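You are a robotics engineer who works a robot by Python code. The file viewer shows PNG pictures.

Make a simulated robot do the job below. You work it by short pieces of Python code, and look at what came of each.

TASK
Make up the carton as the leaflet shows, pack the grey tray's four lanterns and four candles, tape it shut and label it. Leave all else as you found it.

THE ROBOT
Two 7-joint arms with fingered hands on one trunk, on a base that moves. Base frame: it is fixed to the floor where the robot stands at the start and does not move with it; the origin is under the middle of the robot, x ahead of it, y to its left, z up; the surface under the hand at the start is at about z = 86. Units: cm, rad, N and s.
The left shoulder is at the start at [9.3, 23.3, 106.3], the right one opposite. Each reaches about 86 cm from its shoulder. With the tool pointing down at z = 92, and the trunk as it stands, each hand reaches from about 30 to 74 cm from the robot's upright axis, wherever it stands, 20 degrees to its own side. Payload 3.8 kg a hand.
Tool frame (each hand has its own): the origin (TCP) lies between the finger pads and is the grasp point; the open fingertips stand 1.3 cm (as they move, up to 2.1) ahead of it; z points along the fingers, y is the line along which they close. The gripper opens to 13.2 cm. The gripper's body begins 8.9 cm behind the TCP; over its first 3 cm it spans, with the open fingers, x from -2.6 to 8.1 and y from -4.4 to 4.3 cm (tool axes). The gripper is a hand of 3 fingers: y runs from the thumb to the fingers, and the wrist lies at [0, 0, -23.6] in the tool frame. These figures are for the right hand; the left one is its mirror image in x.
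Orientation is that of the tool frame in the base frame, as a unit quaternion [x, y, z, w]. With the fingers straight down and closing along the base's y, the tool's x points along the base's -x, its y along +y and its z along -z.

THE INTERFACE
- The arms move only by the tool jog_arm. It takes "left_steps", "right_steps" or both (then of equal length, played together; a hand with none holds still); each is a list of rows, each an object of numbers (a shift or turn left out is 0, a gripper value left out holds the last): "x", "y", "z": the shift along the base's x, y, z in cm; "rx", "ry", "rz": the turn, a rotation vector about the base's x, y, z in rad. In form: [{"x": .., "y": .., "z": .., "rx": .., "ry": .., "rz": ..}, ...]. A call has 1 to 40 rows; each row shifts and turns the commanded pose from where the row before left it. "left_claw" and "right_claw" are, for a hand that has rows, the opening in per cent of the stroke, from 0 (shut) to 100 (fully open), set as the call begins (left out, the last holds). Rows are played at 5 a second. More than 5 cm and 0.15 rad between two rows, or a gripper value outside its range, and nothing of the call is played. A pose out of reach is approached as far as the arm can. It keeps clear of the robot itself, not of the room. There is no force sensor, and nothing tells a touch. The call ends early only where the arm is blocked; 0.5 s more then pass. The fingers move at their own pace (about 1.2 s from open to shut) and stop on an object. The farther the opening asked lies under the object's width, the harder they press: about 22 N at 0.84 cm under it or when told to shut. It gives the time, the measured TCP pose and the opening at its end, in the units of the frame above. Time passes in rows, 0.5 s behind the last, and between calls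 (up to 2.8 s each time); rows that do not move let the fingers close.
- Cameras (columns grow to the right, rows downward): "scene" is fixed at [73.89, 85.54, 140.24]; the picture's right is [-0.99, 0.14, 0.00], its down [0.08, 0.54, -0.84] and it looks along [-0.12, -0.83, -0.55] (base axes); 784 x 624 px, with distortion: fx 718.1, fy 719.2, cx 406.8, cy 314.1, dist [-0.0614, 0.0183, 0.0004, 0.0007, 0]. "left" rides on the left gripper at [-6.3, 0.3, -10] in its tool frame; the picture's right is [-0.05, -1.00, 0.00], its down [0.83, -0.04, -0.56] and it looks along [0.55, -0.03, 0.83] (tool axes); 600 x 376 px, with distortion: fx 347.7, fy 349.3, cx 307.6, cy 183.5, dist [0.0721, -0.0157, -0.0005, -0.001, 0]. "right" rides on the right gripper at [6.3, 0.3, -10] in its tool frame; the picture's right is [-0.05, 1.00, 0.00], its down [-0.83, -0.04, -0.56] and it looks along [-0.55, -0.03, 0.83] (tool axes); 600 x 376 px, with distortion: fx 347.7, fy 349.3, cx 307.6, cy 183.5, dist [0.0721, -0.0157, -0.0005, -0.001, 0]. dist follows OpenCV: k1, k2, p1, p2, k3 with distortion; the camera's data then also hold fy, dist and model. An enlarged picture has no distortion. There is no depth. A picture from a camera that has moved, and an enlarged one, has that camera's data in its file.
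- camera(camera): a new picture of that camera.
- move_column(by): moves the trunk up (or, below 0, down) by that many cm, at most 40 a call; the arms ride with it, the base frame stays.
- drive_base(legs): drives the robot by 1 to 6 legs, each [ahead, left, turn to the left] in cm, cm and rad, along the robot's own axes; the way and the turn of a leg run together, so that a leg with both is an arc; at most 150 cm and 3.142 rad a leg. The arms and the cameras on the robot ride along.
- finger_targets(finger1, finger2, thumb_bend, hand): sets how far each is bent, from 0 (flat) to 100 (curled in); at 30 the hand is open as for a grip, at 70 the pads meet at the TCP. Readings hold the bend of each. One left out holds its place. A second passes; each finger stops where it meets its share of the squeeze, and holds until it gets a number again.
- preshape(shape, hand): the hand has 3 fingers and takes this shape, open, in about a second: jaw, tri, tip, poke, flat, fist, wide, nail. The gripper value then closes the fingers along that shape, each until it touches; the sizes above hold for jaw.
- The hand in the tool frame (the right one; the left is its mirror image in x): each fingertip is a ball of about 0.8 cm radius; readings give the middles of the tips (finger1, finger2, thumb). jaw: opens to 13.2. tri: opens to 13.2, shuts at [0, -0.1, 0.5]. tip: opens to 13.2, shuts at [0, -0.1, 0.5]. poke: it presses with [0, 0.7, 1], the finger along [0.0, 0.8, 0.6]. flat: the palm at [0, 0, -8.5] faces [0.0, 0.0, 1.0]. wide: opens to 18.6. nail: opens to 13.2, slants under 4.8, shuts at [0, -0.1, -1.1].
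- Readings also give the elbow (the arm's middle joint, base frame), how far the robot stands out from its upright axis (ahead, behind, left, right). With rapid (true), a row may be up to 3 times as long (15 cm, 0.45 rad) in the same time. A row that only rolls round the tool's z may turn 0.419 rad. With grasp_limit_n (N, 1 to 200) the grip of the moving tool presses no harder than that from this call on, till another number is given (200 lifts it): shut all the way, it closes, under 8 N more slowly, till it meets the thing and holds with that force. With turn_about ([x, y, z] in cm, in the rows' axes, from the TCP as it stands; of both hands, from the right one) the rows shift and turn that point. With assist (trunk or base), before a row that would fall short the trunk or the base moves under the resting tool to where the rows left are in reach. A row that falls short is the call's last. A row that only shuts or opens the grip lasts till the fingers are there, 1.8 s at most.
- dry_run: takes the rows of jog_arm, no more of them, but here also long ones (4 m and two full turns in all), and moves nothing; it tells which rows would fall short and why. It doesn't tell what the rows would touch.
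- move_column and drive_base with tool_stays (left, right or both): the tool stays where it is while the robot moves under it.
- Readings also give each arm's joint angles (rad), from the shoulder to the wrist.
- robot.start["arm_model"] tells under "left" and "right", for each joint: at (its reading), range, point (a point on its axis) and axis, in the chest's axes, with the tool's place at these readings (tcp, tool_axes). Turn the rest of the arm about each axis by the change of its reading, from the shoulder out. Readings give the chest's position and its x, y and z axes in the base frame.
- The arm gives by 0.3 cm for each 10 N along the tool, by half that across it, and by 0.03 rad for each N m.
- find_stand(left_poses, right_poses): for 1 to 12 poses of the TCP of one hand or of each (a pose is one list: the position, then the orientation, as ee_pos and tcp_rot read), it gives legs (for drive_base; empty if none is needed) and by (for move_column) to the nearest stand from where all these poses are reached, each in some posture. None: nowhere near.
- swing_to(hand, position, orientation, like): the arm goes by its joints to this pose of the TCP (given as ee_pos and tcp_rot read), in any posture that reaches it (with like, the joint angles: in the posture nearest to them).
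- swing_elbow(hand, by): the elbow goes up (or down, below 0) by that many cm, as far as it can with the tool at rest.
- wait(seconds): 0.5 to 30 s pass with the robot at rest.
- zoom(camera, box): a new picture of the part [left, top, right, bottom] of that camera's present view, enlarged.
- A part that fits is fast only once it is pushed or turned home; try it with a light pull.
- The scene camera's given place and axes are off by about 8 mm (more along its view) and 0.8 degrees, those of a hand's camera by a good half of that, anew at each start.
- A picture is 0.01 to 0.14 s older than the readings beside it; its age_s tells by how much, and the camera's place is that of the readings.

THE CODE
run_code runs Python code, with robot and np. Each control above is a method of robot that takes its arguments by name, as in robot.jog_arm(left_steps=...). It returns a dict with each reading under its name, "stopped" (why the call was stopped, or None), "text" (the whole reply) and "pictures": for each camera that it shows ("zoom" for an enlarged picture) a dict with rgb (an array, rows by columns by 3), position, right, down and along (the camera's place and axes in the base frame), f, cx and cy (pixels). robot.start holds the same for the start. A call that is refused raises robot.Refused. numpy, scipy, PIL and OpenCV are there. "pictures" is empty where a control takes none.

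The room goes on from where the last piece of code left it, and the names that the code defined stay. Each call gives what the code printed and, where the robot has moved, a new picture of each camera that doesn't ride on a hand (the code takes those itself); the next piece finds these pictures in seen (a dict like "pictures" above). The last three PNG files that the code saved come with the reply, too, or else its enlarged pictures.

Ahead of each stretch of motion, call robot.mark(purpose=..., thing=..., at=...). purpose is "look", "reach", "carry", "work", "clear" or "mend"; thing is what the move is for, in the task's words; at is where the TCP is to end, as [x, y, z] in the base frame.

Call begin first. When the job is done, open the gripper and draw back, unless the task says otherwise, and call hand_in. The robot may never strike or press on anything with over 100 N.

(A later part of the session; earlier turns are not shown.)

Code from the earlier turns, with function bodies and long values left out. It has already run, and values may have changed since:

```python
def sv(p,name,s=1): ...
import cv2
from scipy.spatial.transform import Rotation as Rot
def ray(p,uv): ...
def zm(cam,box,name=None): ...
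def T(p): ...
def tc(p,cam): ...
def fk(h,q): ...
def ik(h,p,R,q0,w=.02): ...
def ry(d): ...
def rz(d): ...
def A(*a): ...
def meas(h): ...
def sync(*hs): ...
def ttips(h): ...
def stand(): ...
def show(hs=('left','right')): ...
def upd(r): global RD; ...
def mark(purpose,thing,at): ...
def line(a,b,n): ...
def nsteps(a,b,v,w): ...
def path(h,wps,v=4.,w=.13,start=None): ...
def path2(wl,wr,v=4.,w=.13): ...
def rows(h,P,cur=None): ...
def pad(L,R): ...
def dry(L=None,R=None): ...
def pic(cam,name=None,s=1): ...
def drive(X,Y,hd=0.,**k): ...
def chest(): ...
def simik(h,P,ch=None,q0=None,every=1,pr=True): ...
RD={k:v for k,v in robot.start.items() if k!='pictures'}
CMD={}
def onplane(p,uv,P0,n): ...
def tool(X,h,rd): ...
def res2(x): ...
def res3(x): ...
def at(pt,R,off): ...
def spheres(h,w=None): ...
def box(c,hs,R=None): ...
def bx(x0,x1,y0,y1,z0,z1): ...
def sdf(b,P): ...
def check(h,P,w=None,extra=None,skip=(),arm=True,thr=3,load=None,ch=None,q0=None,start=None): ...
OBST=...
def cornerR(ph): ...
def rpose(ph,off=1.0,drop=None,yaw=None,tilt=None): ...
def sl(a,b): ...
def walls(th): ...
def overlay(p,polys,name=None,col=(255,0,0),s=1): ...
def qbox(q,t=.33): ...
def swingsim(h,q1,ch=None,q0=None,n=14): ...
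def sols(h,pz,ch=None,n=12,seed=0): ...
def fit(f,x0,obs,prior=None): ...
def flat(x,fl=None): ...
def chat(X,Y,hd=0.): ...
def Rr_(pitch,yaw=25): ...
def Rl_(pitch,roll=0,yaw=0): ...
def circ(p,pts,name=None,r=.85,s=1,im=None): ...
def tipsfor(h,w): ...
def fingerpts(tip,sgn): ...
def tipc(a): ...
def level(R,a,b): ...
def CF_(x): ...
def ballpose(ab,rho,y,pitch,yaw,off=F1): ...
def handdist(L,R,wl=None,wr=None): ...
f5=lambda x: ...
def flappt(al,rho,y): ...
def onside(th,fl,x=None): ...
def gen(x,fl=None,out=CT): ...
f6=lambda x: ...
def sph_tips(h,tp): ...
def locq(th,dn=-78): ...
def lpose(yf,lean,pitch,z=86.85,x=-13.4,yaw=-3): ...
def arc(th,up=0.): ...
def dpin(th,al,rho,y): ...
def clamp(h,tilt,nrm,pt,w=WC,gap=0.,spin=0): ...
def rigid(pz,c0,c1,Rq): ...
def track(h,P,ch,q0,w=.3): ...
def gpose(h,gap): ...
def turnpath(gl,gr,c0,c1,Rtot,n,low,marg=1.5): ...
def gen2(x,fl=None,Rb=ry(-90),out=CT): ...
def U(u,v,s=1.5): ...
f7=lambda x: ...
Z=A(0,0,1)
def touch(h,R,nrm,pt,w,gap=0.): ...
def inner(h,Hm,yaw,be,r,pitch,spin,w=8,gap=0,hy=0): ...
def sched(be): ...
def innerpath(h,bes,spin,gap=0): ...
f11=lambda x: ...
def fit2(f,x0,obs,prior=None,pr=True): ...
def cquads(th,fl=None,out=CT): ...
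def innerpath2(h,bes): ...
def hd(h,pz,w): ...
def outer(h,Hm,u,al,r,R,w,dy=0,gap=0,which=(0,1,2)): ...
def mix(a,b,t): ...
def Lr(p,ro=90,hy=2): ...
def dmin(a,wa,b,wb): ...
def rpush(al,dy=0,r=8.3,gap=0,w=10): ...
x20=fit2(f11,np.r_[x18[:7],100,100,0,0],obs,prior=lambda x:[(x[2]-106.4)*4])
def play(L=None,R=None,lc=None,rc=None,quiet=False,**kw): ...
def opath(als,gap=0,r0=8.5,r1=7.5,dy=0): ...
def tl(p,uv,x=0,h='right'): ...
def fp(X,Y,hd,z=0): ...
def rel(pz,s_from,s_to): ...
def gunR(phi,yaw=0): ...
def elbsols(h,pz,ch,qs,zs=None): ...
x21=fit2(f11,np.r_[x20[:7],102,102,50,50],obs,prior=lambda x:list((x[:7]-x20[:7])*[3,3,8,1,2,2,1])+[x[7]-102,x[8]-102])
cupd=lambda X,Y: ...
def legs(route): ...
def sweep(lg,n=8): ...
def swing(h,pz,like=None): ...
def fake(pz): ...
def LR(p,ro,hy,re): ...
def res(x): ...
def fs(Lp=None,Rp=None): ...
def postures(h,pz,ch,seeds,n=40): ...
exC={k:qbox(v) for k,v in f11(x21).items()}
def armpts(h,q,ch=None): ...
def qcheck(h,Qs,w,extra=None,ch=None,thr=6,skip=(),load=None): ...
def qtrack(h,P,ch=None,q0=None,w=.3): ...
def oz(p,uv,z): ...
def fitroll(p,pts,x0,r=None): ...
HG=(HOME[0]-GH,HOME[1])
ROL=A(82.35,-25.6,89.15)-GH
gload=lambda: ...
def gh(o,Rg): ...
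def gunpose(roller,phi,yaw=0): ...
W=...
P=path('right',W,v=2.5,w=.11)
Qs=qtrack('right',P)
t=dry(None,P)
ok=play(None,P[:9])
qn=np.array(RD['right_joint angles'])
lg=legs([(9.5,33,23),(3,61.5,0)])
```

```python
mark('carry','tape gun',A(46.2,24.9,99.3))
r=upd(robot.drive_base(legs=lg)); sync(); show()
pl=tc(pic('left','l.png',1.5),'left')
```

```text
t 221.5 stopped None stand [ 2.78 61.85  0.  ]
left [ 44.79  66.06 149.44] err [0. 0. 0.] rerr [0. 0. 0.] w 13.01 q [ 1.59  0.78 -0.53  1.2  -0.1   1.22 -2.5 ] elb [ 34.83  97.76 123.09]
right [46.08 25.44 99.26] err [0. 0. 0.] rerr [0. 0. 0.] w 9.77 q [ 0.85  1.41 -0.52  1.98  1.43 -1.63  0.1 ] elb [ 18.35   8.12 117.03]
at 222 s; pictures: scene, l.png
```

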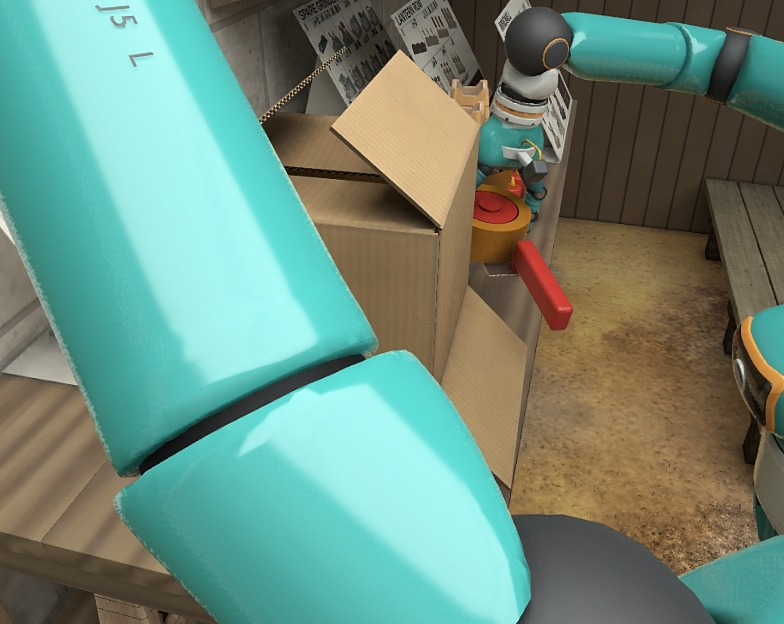

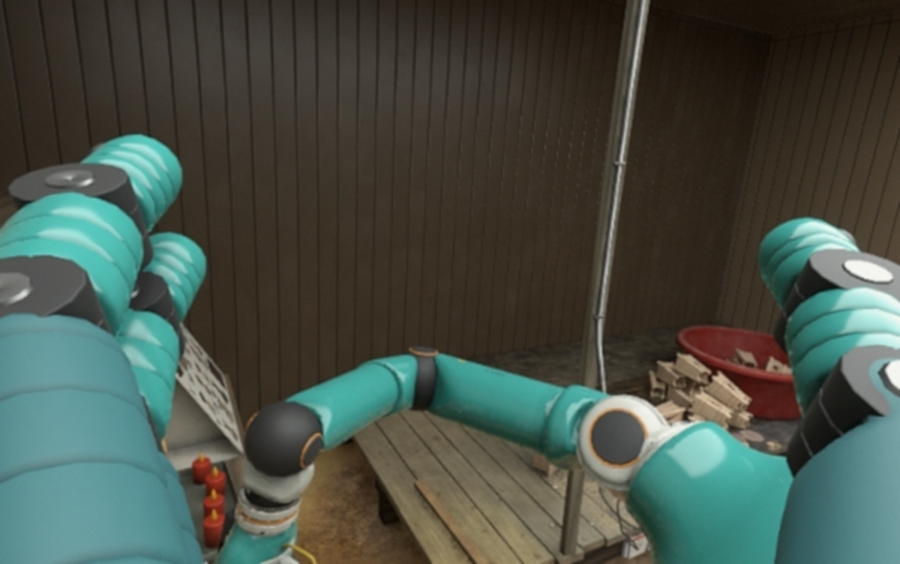

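```python
CY=1.75; CC=A(56.5,48.0,0)
def cw(x,y,z): return CC+rz(CY).apply([x,y,z])
hoverL=(cw(0,10,128),Lr(22,0,CY))
L=path('left',[hoverL],v=3,w=.13)
pre=gunpose(cw(0,-19,116),105,CY)
mid_=(A(49,19,110),mix(CMD['right'][1],pre[1],.45))
R=path('right',[mid_,pre],v=3,w=.13)
Qs=qtrack('right',R); qcheck('right',Qs,10,exC,load=gload(),thr=5); qcheck('left',qtrack('left',L),9,exC); t=dry(L,R)
```

```text
right ik 0.01 q [ 0.46  1.02  0.3   2.13  0.58 -0.99  2.22] elb z 104.0 121.2 end [ 15.35  10.93 104.01]
{'label': (4.9, 0, 68), 'B': (-1.2, 6, 65), 'Bf': (-1.8, 6, 67), 'D': (-1.2, 6, 66), 'Dn': (4.9, 0, 63), 'Df': (-1.8, 7, 67)}
left ik 0.00 q [ 1.71  0.85 -0.99  1.27 -0.7   1.03 -2.38] elb z 123.2 126.2 end [ 34.39  98.16 126.18]
{'Af': (3.3, 8, 25), 'Df': (4.4, 8, 33)}
every row is in reach
left fingertips at the last pose, as now bent (base frame): [[80.4, 29.2, 128.9], [80.7, 30.0, 126.7], [66.8, 34.8, 127.8]]
right fingertips at the last pose, as now bent (base frame): [[59.6, -8.5, 124.9], [59.6, -8.2, 122.6], [64.0, 2.3, 125.1]]
at 222 s; pictures: scene
```

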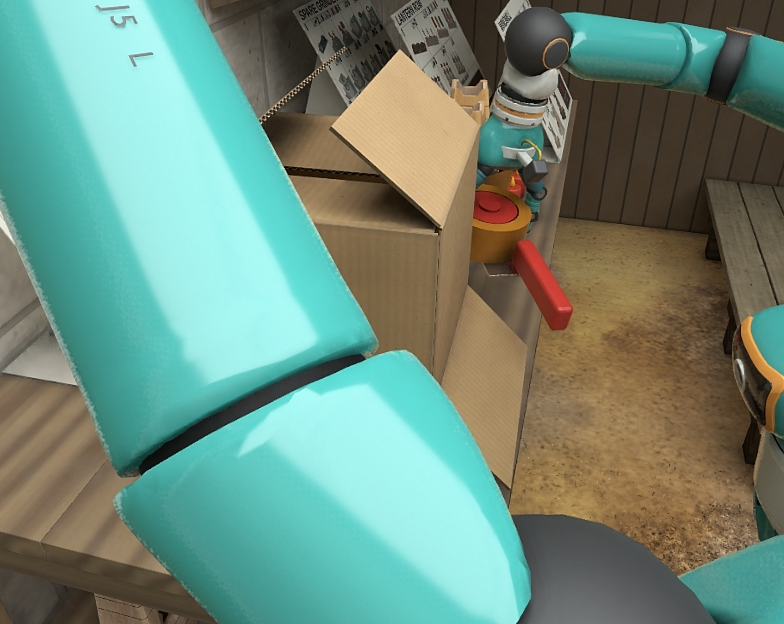

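```python
r0=CMD['right'][1]
R=path('right',[(A(44.5,19,107),mix(r0,pre[1],.15)),(A(47,14,117),mix(r0,pre[1],.42)),(A(53,15,123),mix(r0,pre[1],.72)),pre],v=3.2,w=.135)
Qs=qtrack('right',R); qcheck('right',Qs,10,exC,load=gload(),thr=5); t=dry(L,R); print(len(L),len(R))
```

```text
right ik 0.03 q [-0.01  2.29 -0.09  2.1   2.85  0.64  1.09] elb z 118.9 138.6 end [  8.81  13.35 138.63]
{'B': (2.6, 6, 67), 'Bf': (2.7, 6, 67), 'D': (2.0, 6, 67), 'Df': (2.1, 6, 67)}
every row is in reach
left fingertips at the last pose, as now bent (base frame): [[80.4, 29.2, 128.9], [80.7, 30.0, 126.7], [66.8, 34.8, 127.8]]
right fingertips at the last pose, as now bent (base frame): [[59.6, -8.4, 125.0], [59.6, -8.1, 122.7], [64.0, 2.4, 125.2]]
9 22
at 222 s; pictures: scene
```

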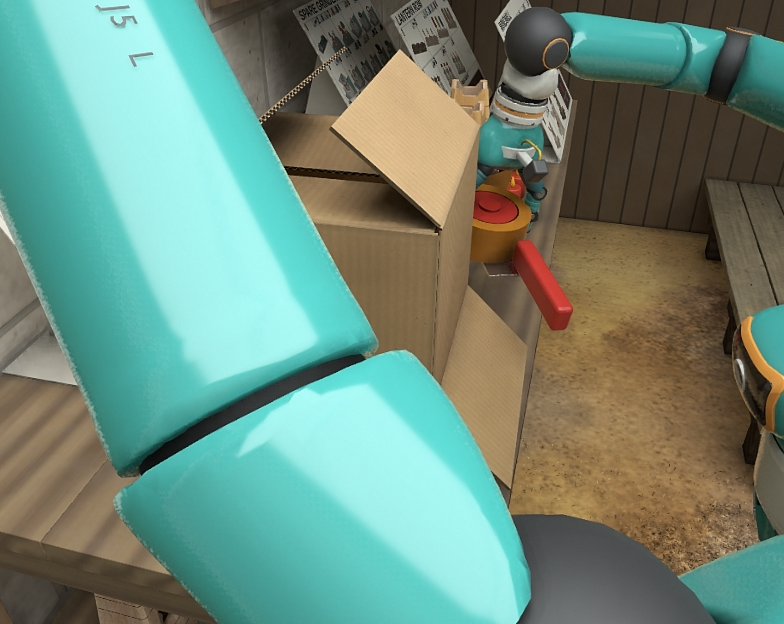

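```python
def qmin(h,Qs,w,extra=None,ch=None,skip=(),load=None):
    ch=ch or chest(); c,Rc=ch; S,r=spheres(h,w)
    if load is not None: S=np.r_[S,load[0]];r=np.r_[r,load[1]]
    XX=[];RRr=[]
    for q in Qs:
        X,rr=armpts(h,q,ch); p,R,_,_=fk(h,q); XX.append(np.r_[X,c+(Rc@(p+(R@S.T).T).T).T]); RRr.append(np.r_[rr,r])
    XX=np.concatenate(XX);RRr=np.concatenate(RRr)
    return min(float((sdf(b,XX)-RRr).min()) for n,b in {**OBST,**(extra or {})}.items() if n not in skip)
def qt(h,P,ch=None,q0=None,w=.3):
    c,Rc=ch or chest(); q=np.array(RD[h+'_joint angles'] if q0 is None else q0); out=[];we=0
    for p,R in P:
        q,e=ik(h,Rc.T@(p-c),Rc.T@R.as_matrix(),q,w=w); out.append(q); we=max(we,e)
    return np.array(out),we
g=np.random.default_rng(0); res_=[]
for i in range(60):
    m1=(A(46,20,104)+g.normal(size=3)*[3,3,3],Rot.from_rotvec(g.normal(size=3)*.15+[.1,0,0])*mix(r0,pre[1],.25))
    m2=(A(52,18,112)+g.normal(size=3)*[3,3,4],Rot.from_rotvec(g.normal(size=3)*.15+[.1,0,0])*mix(r0,pre[1],.62))
    P=path('right',[m1,m2,pre],v=3.2,w=.135); Qs,e=qt('right',P)
    if Qs[:,1].max()<1.62 and e<.05: res_.append((round(min(qmin('right',Qs,10,exC,load=gload()),3.5)-.05*len(P),2),len(P),Qs[-1],m1,m2))
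res_.sort(key=lambda t:-t[0])
for t in res_[:4]: print(t[:3],t[3][0],t[4][0])
R=path('right',[res_[0][3],res_[0][4],pre],v=3.2,w=.135); Qs=qtrack('right',R); qcheck('right',Qs,10,exC,load=gload(),thr=5); t=dry(L,R)
```

```text
(-0.75, 21, array([ 0.44,  1.08,  0.28,  2.13,  0.58, -0.95,  2.29])) [ 47.08  23.97 103.96] [ 44.9   21.69 113.36]
(-1.02, 22, array([ 0.4 ,  1.17,  0.24,  2.13,  0.56, -0.9 ,  2.4 ])) [ 48.55  18.18 108.13] [ 49.61  12.4  107.7 ]
(-1.92, 22, array([ 0.4 ,  1.19,  0.23,  2.13,  0.56, -0.88,  2.42])) [ 45.98  18.32 101.4 ] [ 50.05  20.03 110.  ]
(-1.97, 21, array([ 0.51,  0.89,  0.36,  2.13,  0.59, -1.07,  2.08])) [ 49.2   17.24 106.41] [ 49.51  25.04 109.18]
right ik 0.01 q [ 0.44  1.08  0.28  2.13  0.58 -0.95  2.29] elb z 105.4 117.6 end [ 14.47   9.9  105.39]
{'label': (4.3, 1, 68), 'B': (0.8, 7, 65), 'Bf': (1.0, 8, 65), 'D': (0.3, 7, 65), 'Df': (0.5, 8, 65)}
every row is in reach
left fingertips at the last pose, as now bent (base frame): [[80.4, 29.2, 128.9], [80.7, 30.0, 126.7], [66.8, 34.8, 127.8]]
right fingertips at the last pose, as now bent (base frame): [[59.6, -8.4, 125.0], [59.6, -8.1, 122.6], [64.0, 2.3, 125.2]]
at 222 s; pictures: scene
```

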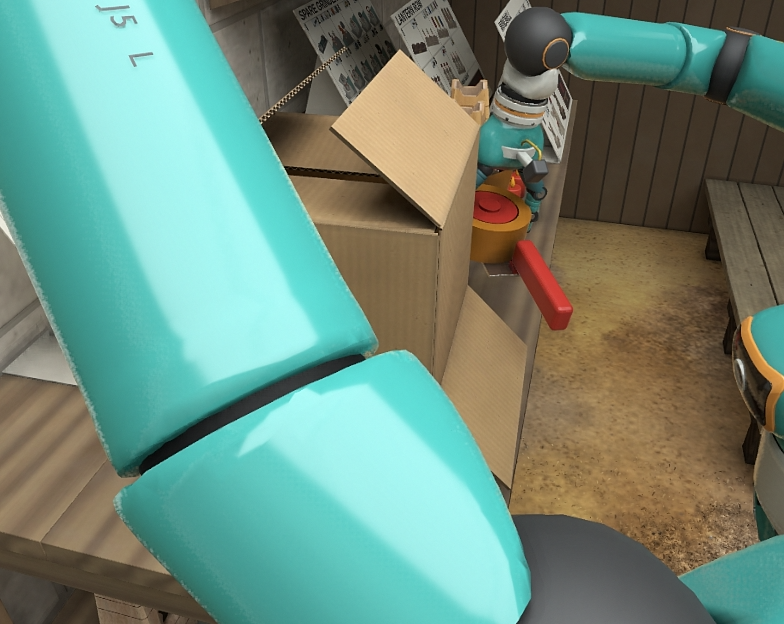

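```python
import time
def climb(h,mids,end,w,extra,load=None,n=150,v=3.2,wv=.135,cap=3.,ok=lambda Qs:Qs[:,1].max()<1.62,skip=(),seed=0,tmax=40,pen=.05):
    g=np.random.default_rng(seed); t0=time.time()
    def sc(m):
        P=path(h,list(m)+end,v=v,w=wv); Qs,e=qt(h,P)
        if e>.05 or not ok(Qs): return -99
        return min(qmin(h,Qs,w,extra,load=load,skip=skip),cap)-pen*len(P)
    best=list(mids); sb=sc(best)
    for i in range(n):
        if time.time()-t0>tmax: break
        k=g.choice([.4,1.]); m=[(p+g.normal(size=3)*2*k,Rot.from_rotvec(g.normal(size=3)*.12*k)*R) for p,R in best]; s=sc(m)
        if s>sb: best,sb=m,s
    print('score',round(sb,2),i,[p for p,R in best]); return best
ms=climb('right',[res_[0][3],res_[0][4]],[pre],10,exC,gload(),n=300)
R=path('right',ms+[pre],v=3.2,w=.135); Qs=qtrack('right',R); qcheck('right',Qs,10,exC,load=gload(),thr=5); t=dry(L,R); print(len(R),Qs[:,1].max())
```

```text
score 2.0 64 [array([ 44.18,  19.63, 102.1 ]), array([ 47.23,  21.56, 115.99])]
right ik 0.02 q [ 0.41  1.14  0.25  2.13  0.57 -0.91  2.36] elb z 106.9 120.1 end [ 13.63   8.98 106.85]
{'label': (4.2, 1, 71), 'B': (3.6, 7, 65), 'Bf': (3.9, 7, 66), 'D': (3.2, 7, 66), 'Df': (3.3, 7, 66)}
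every row is in reach
left fingertips at the last pose, as now bent (base frame): [[80.4, 29.2, 128.9], [80.7, 30.0, 126.7], [66.8, 34.8, 127.8]]
right fingertips at the last pose, as now bent (base frame): [[59.6, -8.5, 125.0], [59.6, -8.1, 122.6], [64.0, 2.3, 125.2]]
Traceback (most recent call last):
  File "code169", line 15, in <module>
    R=path('right',ms+[pre],v=3.2,w=.135); Qs=qtrack('right',R); qcheck('right',Qs,10,exC,load=gload(),thr=5); t=dry(L,R); print(len(R),Qs[:,1].max())
                                                                                                                                        ~~^^^^^
TypeError: list indices must be integers or slices, not tuple
at 222 s; pictures: scene
```

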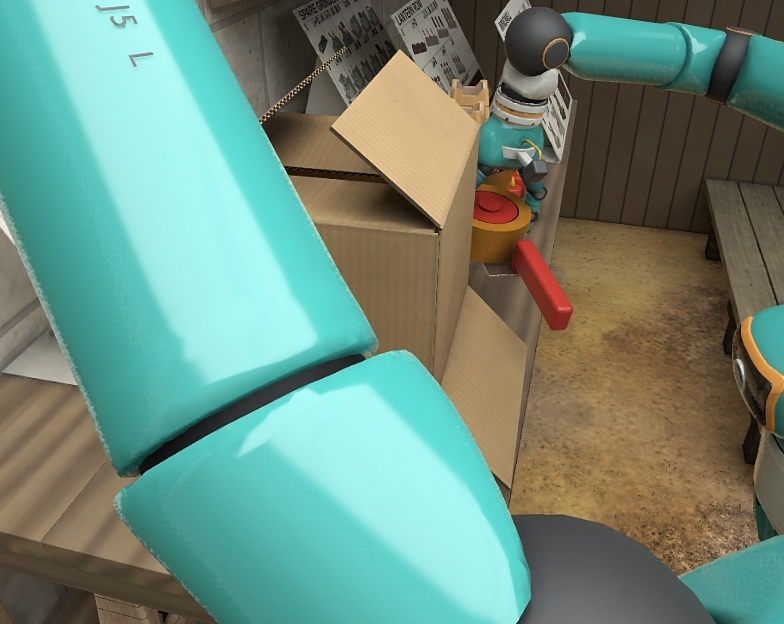

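```python
mark('carry','tape gun',pre[0])
L=path('left',[hoverL],v=1.4,w=.06)
play(L,R,45,None); print(RD['right_bend'],RD['right_width'])
pl=tc(pic('left','l.png',1.5),'left'); G4=tc(pic('right','r.png',1.5),'right')
```

```text
t 227.2 stopped None stand [ 2.77 61.81  0.  ]
left [ 56.13  58.06 127.92] err [-0.07  0.07 -0.08] rerr [-0.07 -0.29 -0.29] w 8.26 q [ 1.71  0.86 -0.99  1.28 -0.7   1.03 -2.39] elb [ 34.4   97.89 125.92]
right [ 57.84  20.32 124.37] err [-0.06 -0.16 -0.19] rerr [-0.06  0.02  0.21] w 9.73 q [ 0.47  1.    0.32  2.13  0.59 -1.    2.19] elb [ 15.74  11.42 103.74]
[41.0, 41.0, 40.0] 9.73
at 227 s; pictures: scene, l.png, r.png
```

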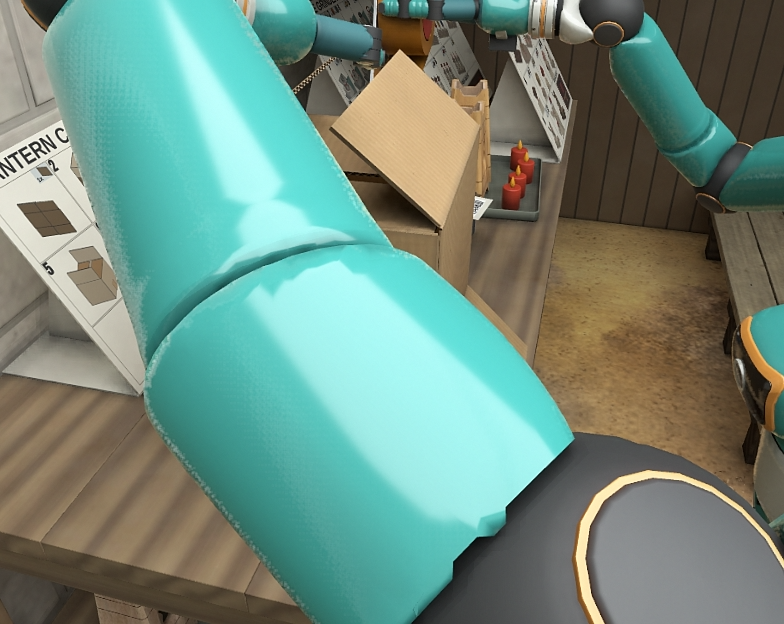

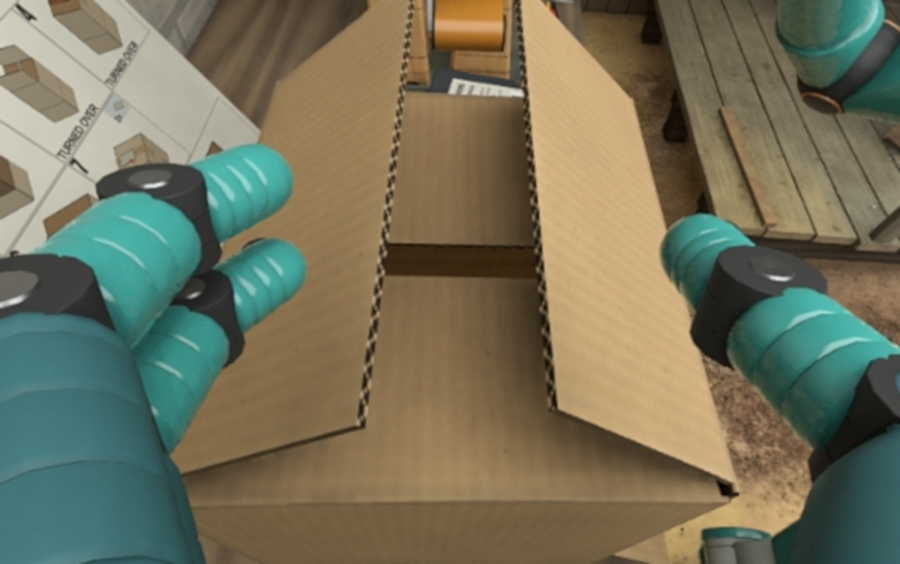

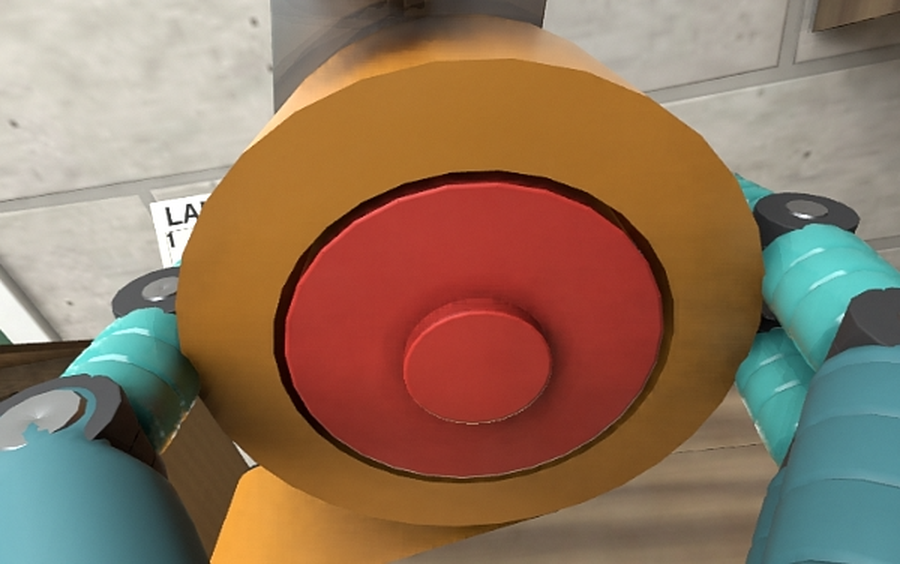

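```python
ps=tc(pic('scene'),'scene')
obs=[(pl,'Af',2,U(361,428)),(pl,'Df',2,U(556,407)),(pl,'Df',1,U(735,487)),(pl,'Af',0,U(276,85)),(pl,'Df',0,U(634,100)),(pl,'Af',(2,3),U(408,5)),(pl,'Df',(2,3),U(521,5)),(pl,'C',(2,3),U(200,503)),(pl,'C',(2,3),U(700,500)),(pl,'Bf',(0,1),U(410,93)),(pl,'Bf',(0,1),U(520,98)),(ps,'Df',2,(331,129)),(ps,'Df',3,(401,49)),(ps,'Df',1,(442,226)),(ps,'Df',0,(478,120))]
x22=fit2(f11,x21,obs,prior=lambda x:list((x[:7]-x20[:7])*[1,1,8,.5,2,2,1])+[x[7]-102,x[8]-102])
Qc=f11(np.r_[x22[:9],90,90]); print(Qc['Af'],Qc['Df'],Qc['B'],Qc['C'])
def gunframe(pz=None):
    p,R=pz or meas('right'); Rg=R*HG[1].inv(); return p-Rg.apply(HG[0]),Rg
def gunlines(pz=None):
    o,Rg=gunframe(pz); a=np.linspace(0,2*np.pi,17)[:-1]; cir=np.c_[np.cos(a),np.sin(a),0*a]
    return [o+Rg.apply(c_+cir*r+A(0,0,z)) for c_,r in((ROL,1.24),(A(0,0,0),5.4)) for z in(-2.45,2.45)]
z=tc(zm('left',[255,0,375,75]),'left'); _=overlay(z,gunlines(),'a.png',s=1.3)
z2=tc(zm('scene',[350,0,470,95]),'scene'); _=overlay(z2,gunlines(),'b.png')
```

```text
fit [ 56.98  48.05 106.25   2.05  -0.18  -0.45  88.66 102.02 102.    51.75  50.52] res [-0.6 -0.1 -0.8  1.2 -0.3 -0.3 -0.5 -0.9 -1.  -0.3  0.6 -0.8 -0.7 -1.5 -0.3 -0.3  0.9 -1.5  0.3 -0.1  0.8 -1.   2.3  2.4 -0.1 -0.2 -1.   0.3 -0.4  0.3  0.1
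  0.   0. ]
[[ 68.4   36.97 116.41]
 [ 67.56  60.51 116.33]
 [ 56.51  60.12 116.24]
 [ 57.35  36.57 116.32]] [[ 46.24  35.65 116.24]
 [ 45.4   59.2  116.16]
 [ 56.45  59.59 116.24]
 [ 57.3   36.05 116.32]] [[ 68.59  36.26  97.09]
 [ 46.43  34.94  96.92]
 [ 46.28  35.   115.5 ]
 [ 68.44  36.32 115.67]] [[ 67.68  61.1   97.  ]
 [ 45.52  59.79  96.83]
 [ 45.38  59.84 115.41]
 [ 67.54  61.16 115.58]]
at 227 s; pictures: a.png, b.png
```

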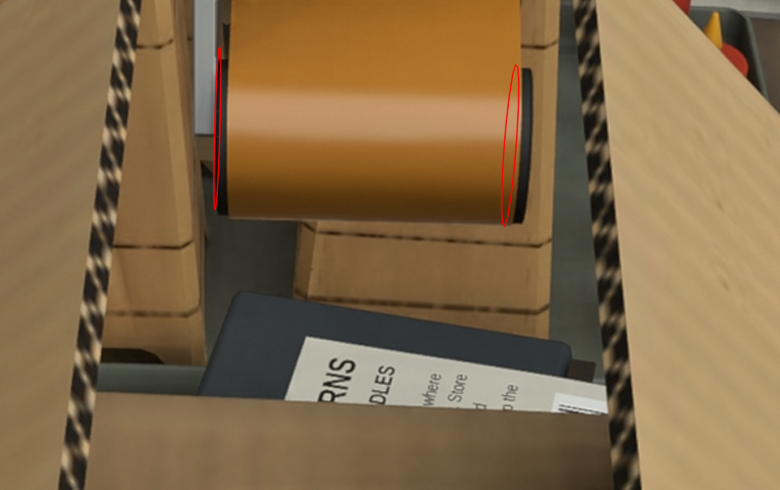

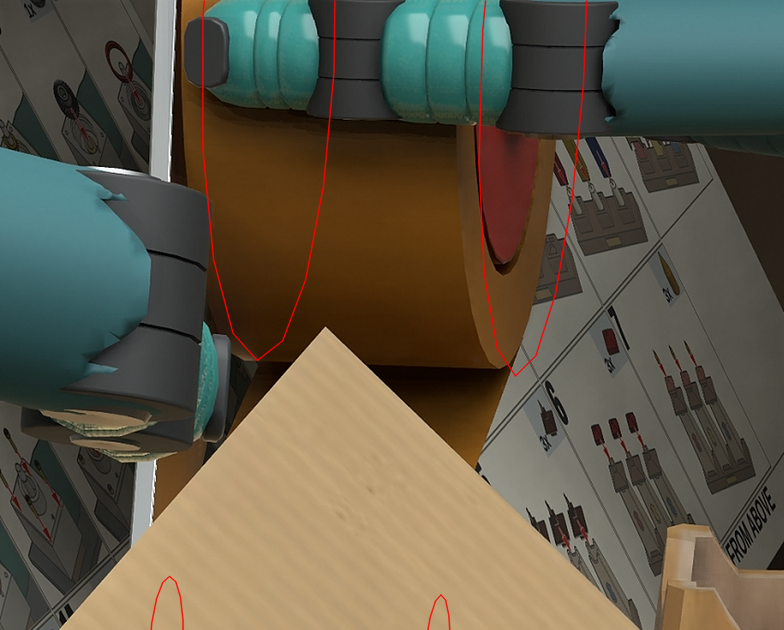

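```python
CY=2.05; CC=A(56.9,48.08,0); ZTOP=116.3; ROL=A(ROL[0],ROL[1],.2)
def holdL(z,y=9.3,w=11,p=10): return touch('left',Lr(p,0,CY),Z,cw(0,y,z),w)
L=path('left',[holdL(123,p=15,w=9),holdL(118,p=11)+(1.6,),holdL(ZTOP-.25)+(.7,)],v=2.5)
YB=-12.45; YC=12.45
pre2=gunpose(cw(0,YB-1.24-2,ZTOP-6.5),112,CY+.7)
R=path('right',[pre2],v=1.1)
Qs=qtrack('right',R); qcheck('right',Qs,10,exC,load=gload(),thr=5); t=dry(L,R); assert 'every row' in t
mark('work','carton long bottom flaps',L[-1][0])
play(L,R,59,None); print(RD['left_bend'],ttips('left'))
pl=tc(pic('left','l.png',1.5),'left'); G4=tc(pic('right','r.png',1.5),'right')
```

```text
right ik 0.00 q [ 0.39  0.79  0.26  2.16  0.45 -0.93  2.23] elb z 97.4 102.6 end [14.59 15.12 97.35]
{'B': (1.7, 7, 70), 'Bf': (4.6, 3, 70)}
every row is in reach
left fingertips at the last pose, as now bent (base frame): [[78.5, 29.8, 119.0], [78.7, 30.1, 116.6], [69.3, 33.6, 116.9]]
right fingertips at the last pose, as now bent (base frame): [[61.3, -6.4, 117.0], [61.4, -5.9, 114.7], [65.5, 4.2, 118.6]]
t 230.2 stopped None stand [ 2.78 61.8   0.  ]
left [ 56.64  57.64 117.92] err [ 0.08 -0.08  0.4 ] rerr [-0.24 -0.02 -0.08] w 10.96 q [ 1.35  0.82 -0.88  1.43 -0.67  0.8  -2.72] elb [ 33.5  100.18 115.41]
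right [ 58.6   22.76 117.11] err [-0.06 -0.16 -0.14] rerr [-0.02  0.18 -0.1 ] w 9.73 q [ 0.38  0.81  0.25  2.16  0.44 -0.92  2.25] elb [14.14 14.79 97.6 ]
[37.0, 37.0, 37.0] [[ 62.73  57.16 119.57]
 [ 63.01  57.49 117.21]
 [ 50.34  57.01 117.3 ]]
at 230 s; pictures: scene, l.png, r.png
```

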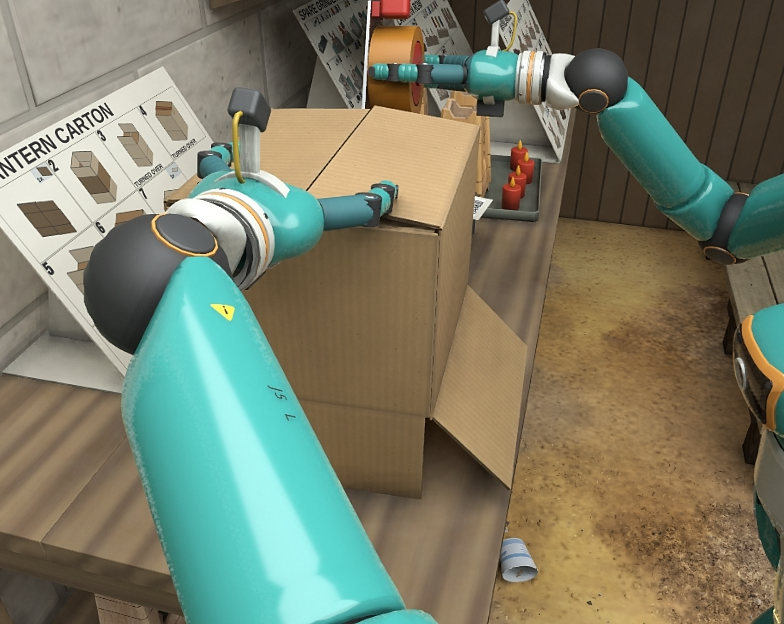

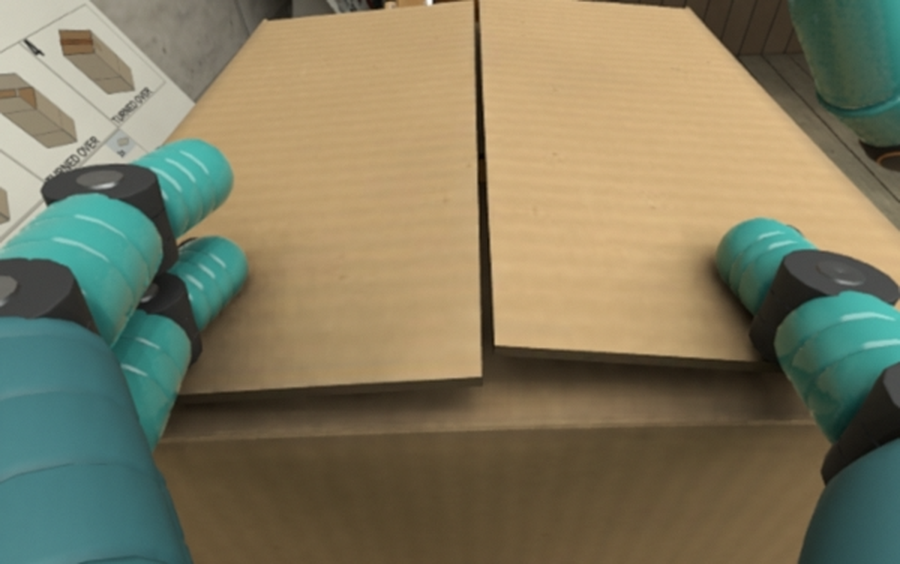

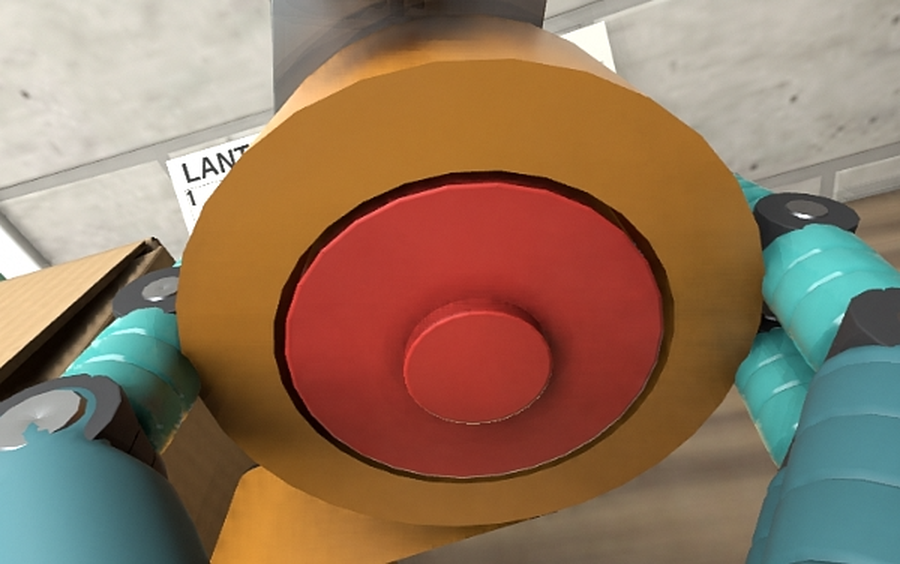

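```python
ps=tc(seen['scene'],'scene')
obs=[(pl,'Af',2,U(481,376)),(pl,'Df',2,U(495,345)),(pl,'Af',0,U(264,20)),(pl,'Df',0,U(688,9)),(pl,'Af',(1,2),U(185,393)),(pl,'Df',(1,2),U(770,361)),(pl,'C',(2,3),U(170,447)),(pl,'C',(2,3),U(810,427)),(ps,'Df',3,(373,107)),(ps,'Af',3,(368,110)),(ps,'Df',1,(440,225)),(ps,'Df',0,(477,124)),(ps,'Af',0,(276,108)),(ps,'C',2,(437,235)),(ps,'C',1,(428,417)),(ps,'Cn',2,(421,498))]
x23=fit2(f11,np.r_[x22[:9],87,87],obs,prior=lambda x:list((x[:7]-x22[:7])*[1,1,3,.5,1,1,1])+[x[7]-102,x[8]-102])
Qc=f11(np.r_[x23[:9],90,90]); print(Qc['Af'],Qc['Df'])
```

```text
fit [ 57.2   47.98 106.2    2.26   0.08  -1.05  88.54 102.   102.    86.4   85.14] res [-1.1  0.3 -1.9  0.6 -1.   0.  -2.8 -0.  -0.1 -0.5  0.6 -0.   1.7 -0.6  3.1 -0.1  0.4 -0.9  0.8  0.2 -1.5 -0.2  0.9  0.3  0.5  0.1  0.1  0.8  0.2 -0.1 -0.2
  0.1  0.3 -0.6 -0.1  0.   0. ]
[[ 68.55  36.91 116.42]
 [ 67.62  60.46 116.44]
 [ 56.57  60.02 116.23]
 [ 57.5   36.48 116.22]] [[ 46.4   35.47 116.01]
 [ 45.47  59.01 116.03]
 [ 56.52  59.45 116.23]
 [ 57.45  35.91 116.22]]
at 230 s; pictures: none, as the robot has not moved
```

```python
CY=2.26; CC=A(57.02,47.98,0); ZTOP=116.22
pL0,RL0=CMD['left']; L=path('left',[(pL0+A(0,0,-.45),ry(-.7)*RL0)],v=.25)
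def gp(y,z,phi,x=0,yaw=None): return gunpose(cw(x,y,z),phi,CY+.8 if yaw is None else yaw)
R=path('right',[gp(YB-1.24-.4,ZTOP-6.5,112)+(.8,),gp(YB-1.24+.25,ZTOP-6.5,112)+(.25,)])
mark('work','tape on the right wall',R[-1][0])
play(L,R); o,Rg=gunframe(); print('roller',o+Rg.apply(ROL),'cmd',cw(0,YB-1.24+.25,ZTOP-6.5))
pl=tc(pic('left','l.png',1.5),'left'); G5=tc(pic('right','r.png',1.5),'right')
```

```text
t 231.7 stopped None stand [ 2.78 61.8   0.  ]
left [ 56.54  57.72 117.55] err [-0.01  0.    0.48] rerr [-0.64 -0.41 -0.15] w 10.96 q [ 1.34  0.81 -0.87  1.44 -0.68  0.79 -2.74] elb [ 33.64 100.54 114.78]
right [ 58.78  25.   117.05] err [-0.02 -0.07 -0.12] rerr [-0.05  0.25  0.27] w 9.73 q [ 0.41  0.78  0.21  2.19  0.39 -0.96  2.27] elb [15.13 15.58 97.06]
roller [ 57.45  34.47 109.6 ] cmd [ 57.55  34.55 109.72]
at 232 s; pictures: scene, l.png, r.png
```

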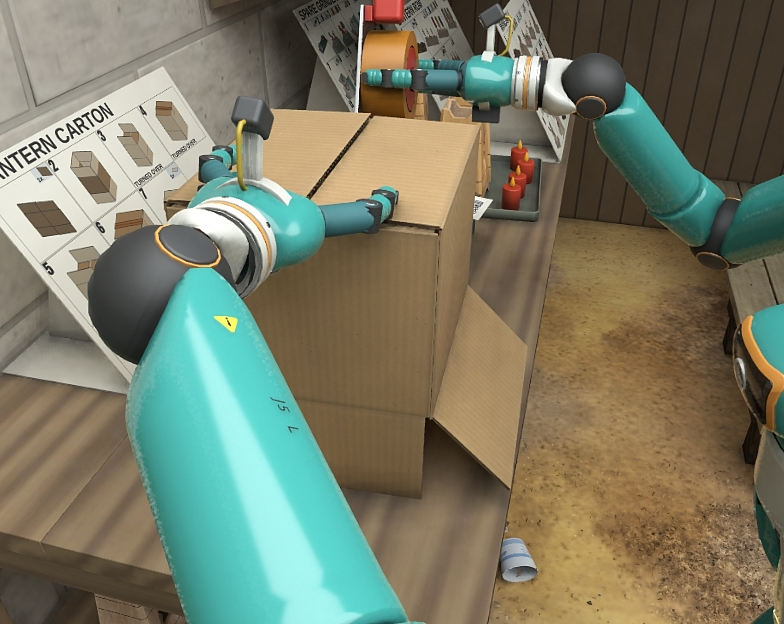

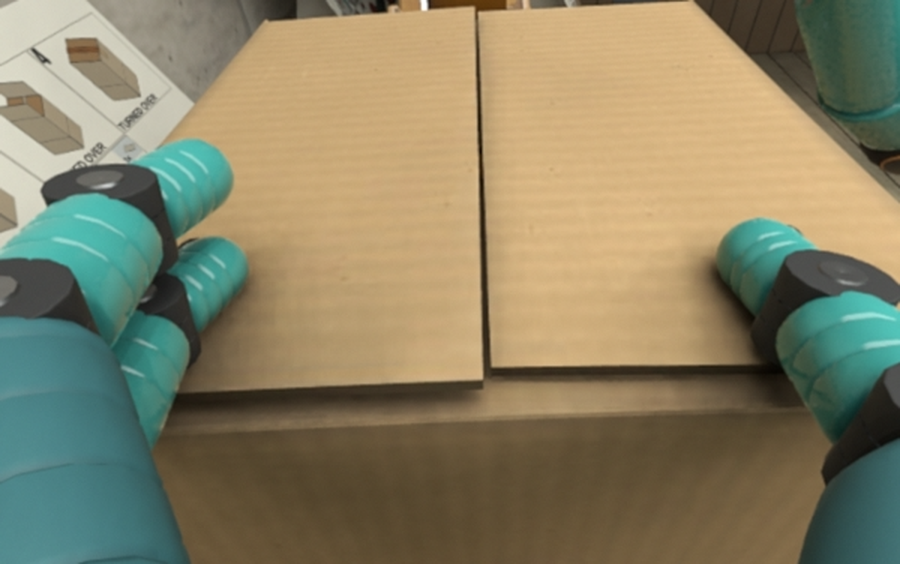

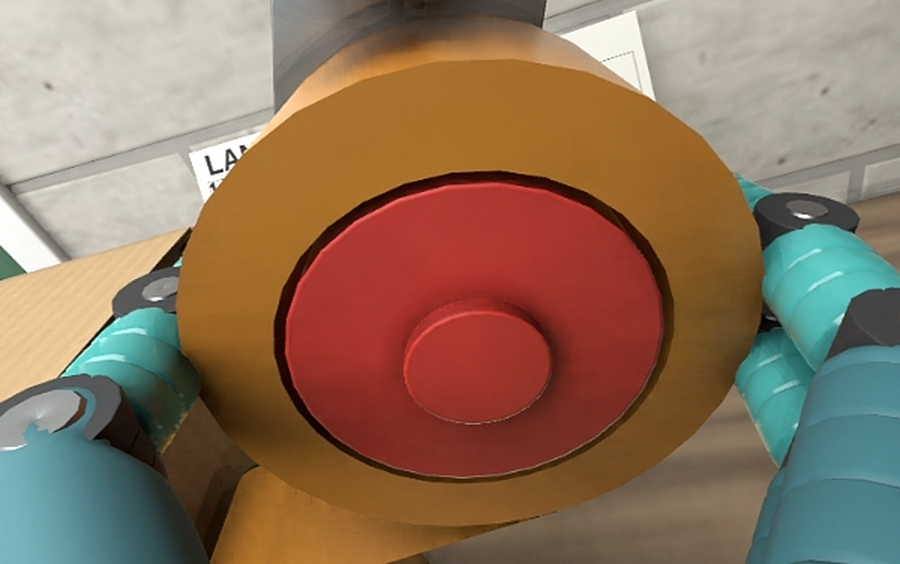

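```python
def rstate(tag=''):
    m=meas('right'); o,Rg=gunframe(m); oc,Rc_=gunframe(CMD['right']); a=o+Rg.apply(ROL); b=oc+Rc_.apply(ROL)
    print(tag,'roller(carton)',rz(-CY).apply(a-CC),'err',a-b,'rerr',np.degrees((m[1]*CMD['right'][1].inv()).as_rotvec()).round(2),'w',RD['right_width'],'| left err',meas('left')[0]-CMD['left'][0]); return a-b
ov=.25
for i in range(3):
    ov+=.25; play(None,[gp(YB-1.24+ov,ZTOP-6.5,112)],quiet=True); e=rstate(ov)
    if e[1]<-.2: break
zm('right',[110,250,290,376],'a.png'); G5=tc(pic('right','r.png',1.5),'right')
```

```text
0.5 roller(carton) [ -0.08 -13.22 109.63] err [-0.08 -0.04 -0.09] rerr [-0.11  0.19  0.01] w 9.73 | left err [-0.03  0.03  0.49]
0.75 roller(carton) [ -0.1  -13.11 109.66] err [-0.09 -0.17 -0.06] rerr [-0.12  0.27  0.  ] w 9.73 | left err [-0.04 -0.02  0.48]
1.0 roller(carton) [ -0.02 -12.87 109.87] err [-0.02 -0.18  0.15] rerr [-0.03  0.22 -0.07] w 9.73 | left err [-0.03  0.04  0.49]
at 234 s; pictures: scene, a.png, r.png
```

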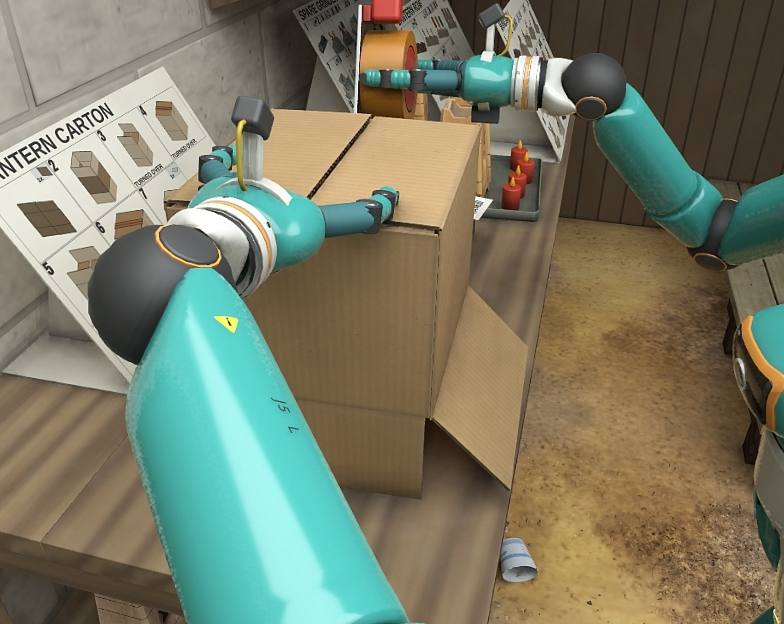

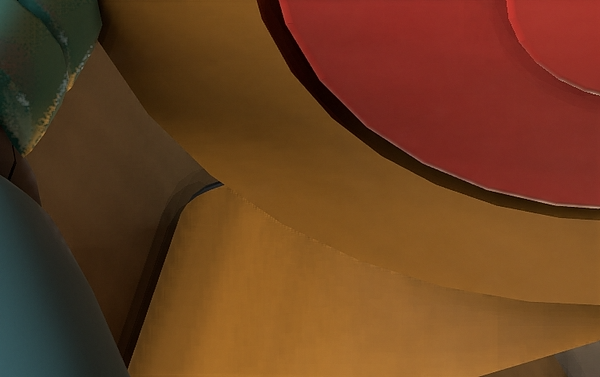

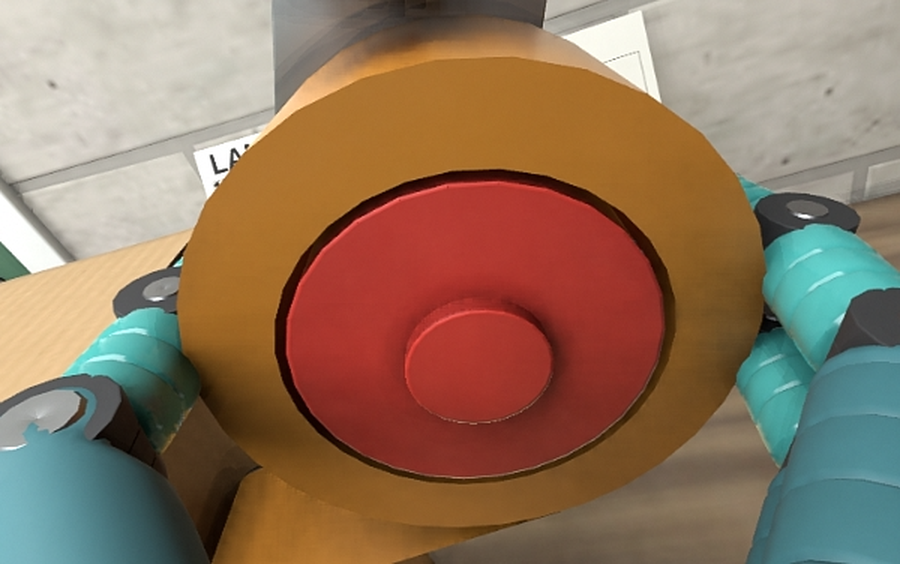

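```python
def rollgap(p,uvs):
    o,Rg=gunframe(); d=[np.array(ray(p,uv)[1]).reshape(3) for uv in uvs]; n=np.cross(d[0],d[1]); n/=np.linalg.norm(n)
    print('n(gun)',Rg.inv().apply(n),[round(float((o+Rg.apply(ROL+A(0,0,z))-p['position'])@n),2) for z in(-2.4,2.4)])
z=tc(zm('right',[110,250,290,376]),'right'); rollgap(z,[(128,368),(183,210)])
_=overlay(z,gunlines()+[f11(x23)['B']],'a.png',s=1.5); _=overlay(G5,gunlines()+[f11(x23)['B'],f11(x23)['Af']],'b.png',s=1.5)
```

```text
n(gun) [ 0.95 -0.32  0.01] [0.76, 0.81]
at 234 s; pictures: a.png, b.png
```

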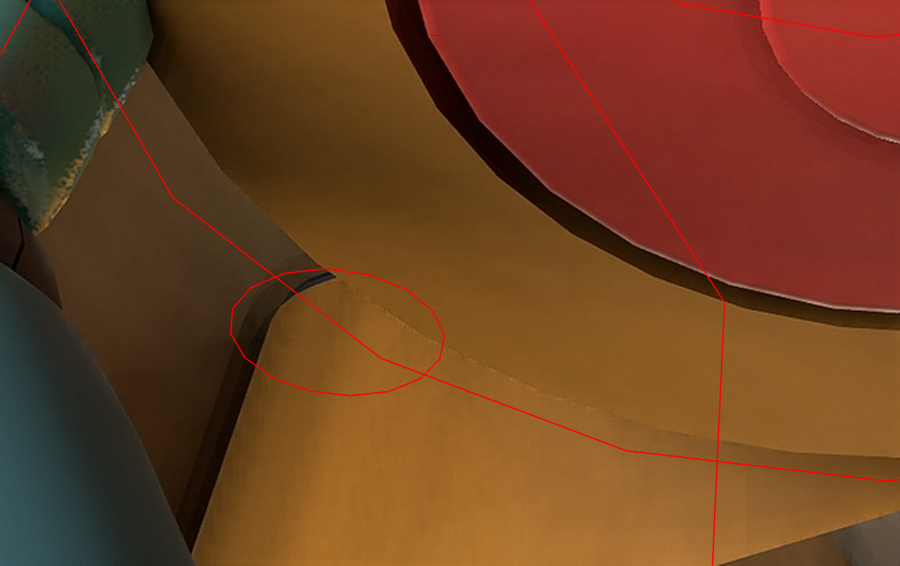

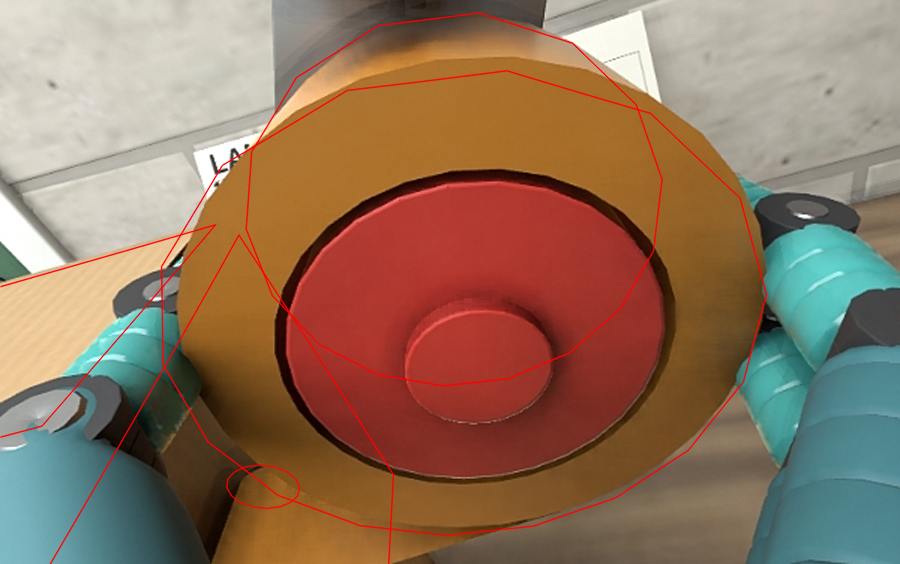

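```python
ROL=A(-5.74,-10.48,.2)
pl2=tc(pic('left'),'left')
def shift(a,b,box):
    x0,y0,x1,y1=box; ga,gb=[cv2.cvtColor(p['rgb'],cv2.COLOR_RGB2GRAY).astype(np.float32)[y0:y1,x0:x1] for p in(a,b)]
    w=np.eye(2,3,dtype=np.float32); _,w=cv2.findTransformECC(ga,gb,w,cv2.MOTION_TRANSLATION); return w[:,2].round(2)
print('near edge',shift(pl,pl2,(220,220,440,300)),'far',shift(pl,pl2,(160,0,480,40)),'leaflet',shift(pl,pl2,(0,10,110,100)))
print('in hand',shift(G4,G5,(140,290,200,370)),shift(G4,G5,(250,190,390,300)))
```

```text
near edge [-0.1   0.54] far [ 0.7  -0.43] leaflet [ 0.43 -0.82]
in hand [ 8.2  -3.17] [ 0.74 -0.57]
at 234 s; pictures: none, as the robot has not moved
```

```python
def inhand(p):
    z=p; rollgap(z,sil(z))
def sil(z):
    im=z['rgb'].astype(float); out=[]
    for v in(350,230):
        row=im[v-3:v+4,60:260].mean(0); s=row[:,0]-row[:,2]; d=np.gradient(cv2.GaussianBlur(s[None],(0,0),1.5)[0]); out.append((60+int(d.argmax()),v))
    return out
def rz_(): return tc(zm('right',[110,250,290,376],'a.png'),'right')
z=rz_(); print(sil(z))
for y in(-12.7,-12.45):
    play(None,[gp(y,ZTOP-6.5,112)],quiet=True); e=rstate(y); z=rz_(); s_=sil(z); print(s_); 
    p2=tc(pic('left'),'left'); print('near edge',shift(pl,p2,(220,220,440,300))-shift(pl,p2,(0,10,110,100)))
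    if e[1]<-.28 or s_[0][0]>141: break
```

```text
[(134, 350), (175, 230)]
-12.7 roller(carton) [  0.07 -13.15 109.63] err [ 0.09 -0.45 -0.09] rerr [-0.56  0.36 -0.03] w 9.73 | left err [-0.02  0.04  0.53]
[(137, 350), (178, 230)]
near edge [0.72 2.17]
at 234 s; pictures: scene, a.png
```

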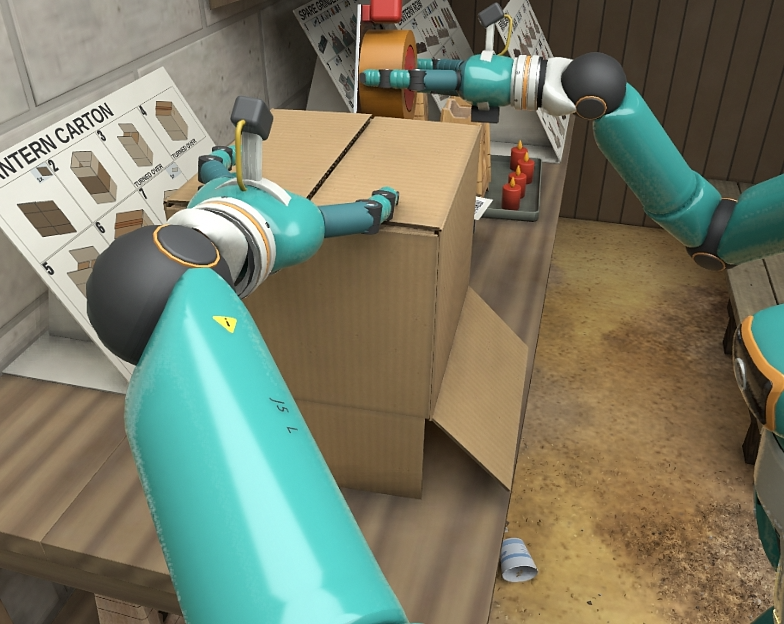

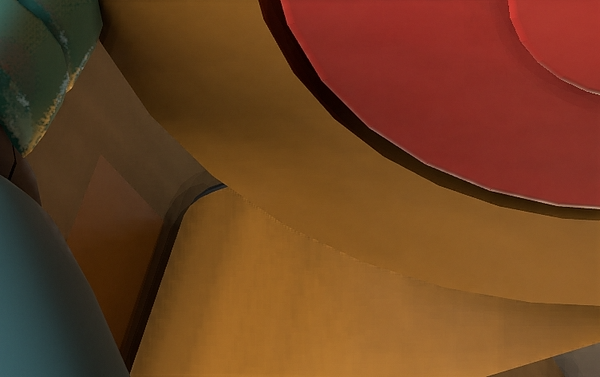

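```python
def cc_(P): return rz(-CY).apply(np.array(P).reshape(3)-CC)
YBw=-12.05
for uv in[(100,155),(165,215),(65,232),(183,210),(128,368)]: print(uv,cc_(onplane(z,uv,cw(0,YBw,110),rz(CY+1.4).apply([0,1,0]))))
z=tc(zm('right',[110,270,200,376],'a.png'),'right'); im=z['rgb'].astype(float); sv(np.clip((im/255)**.6*330-40,0,255).astype(np.uint8),'b.png',1.5)
```

```text
(100, 155) [  1.98 -12.   112.57]
(165, 215) [  2.14 -12.   110.62]
(65, 232) [  0.54 -12.04 112.63]
(183, 210) [  2.51 -11.99 110.2 ]
(128, 368) [ -0.37 -12.06 110.31]
at 234 s; pictures: a.png, b.png
```

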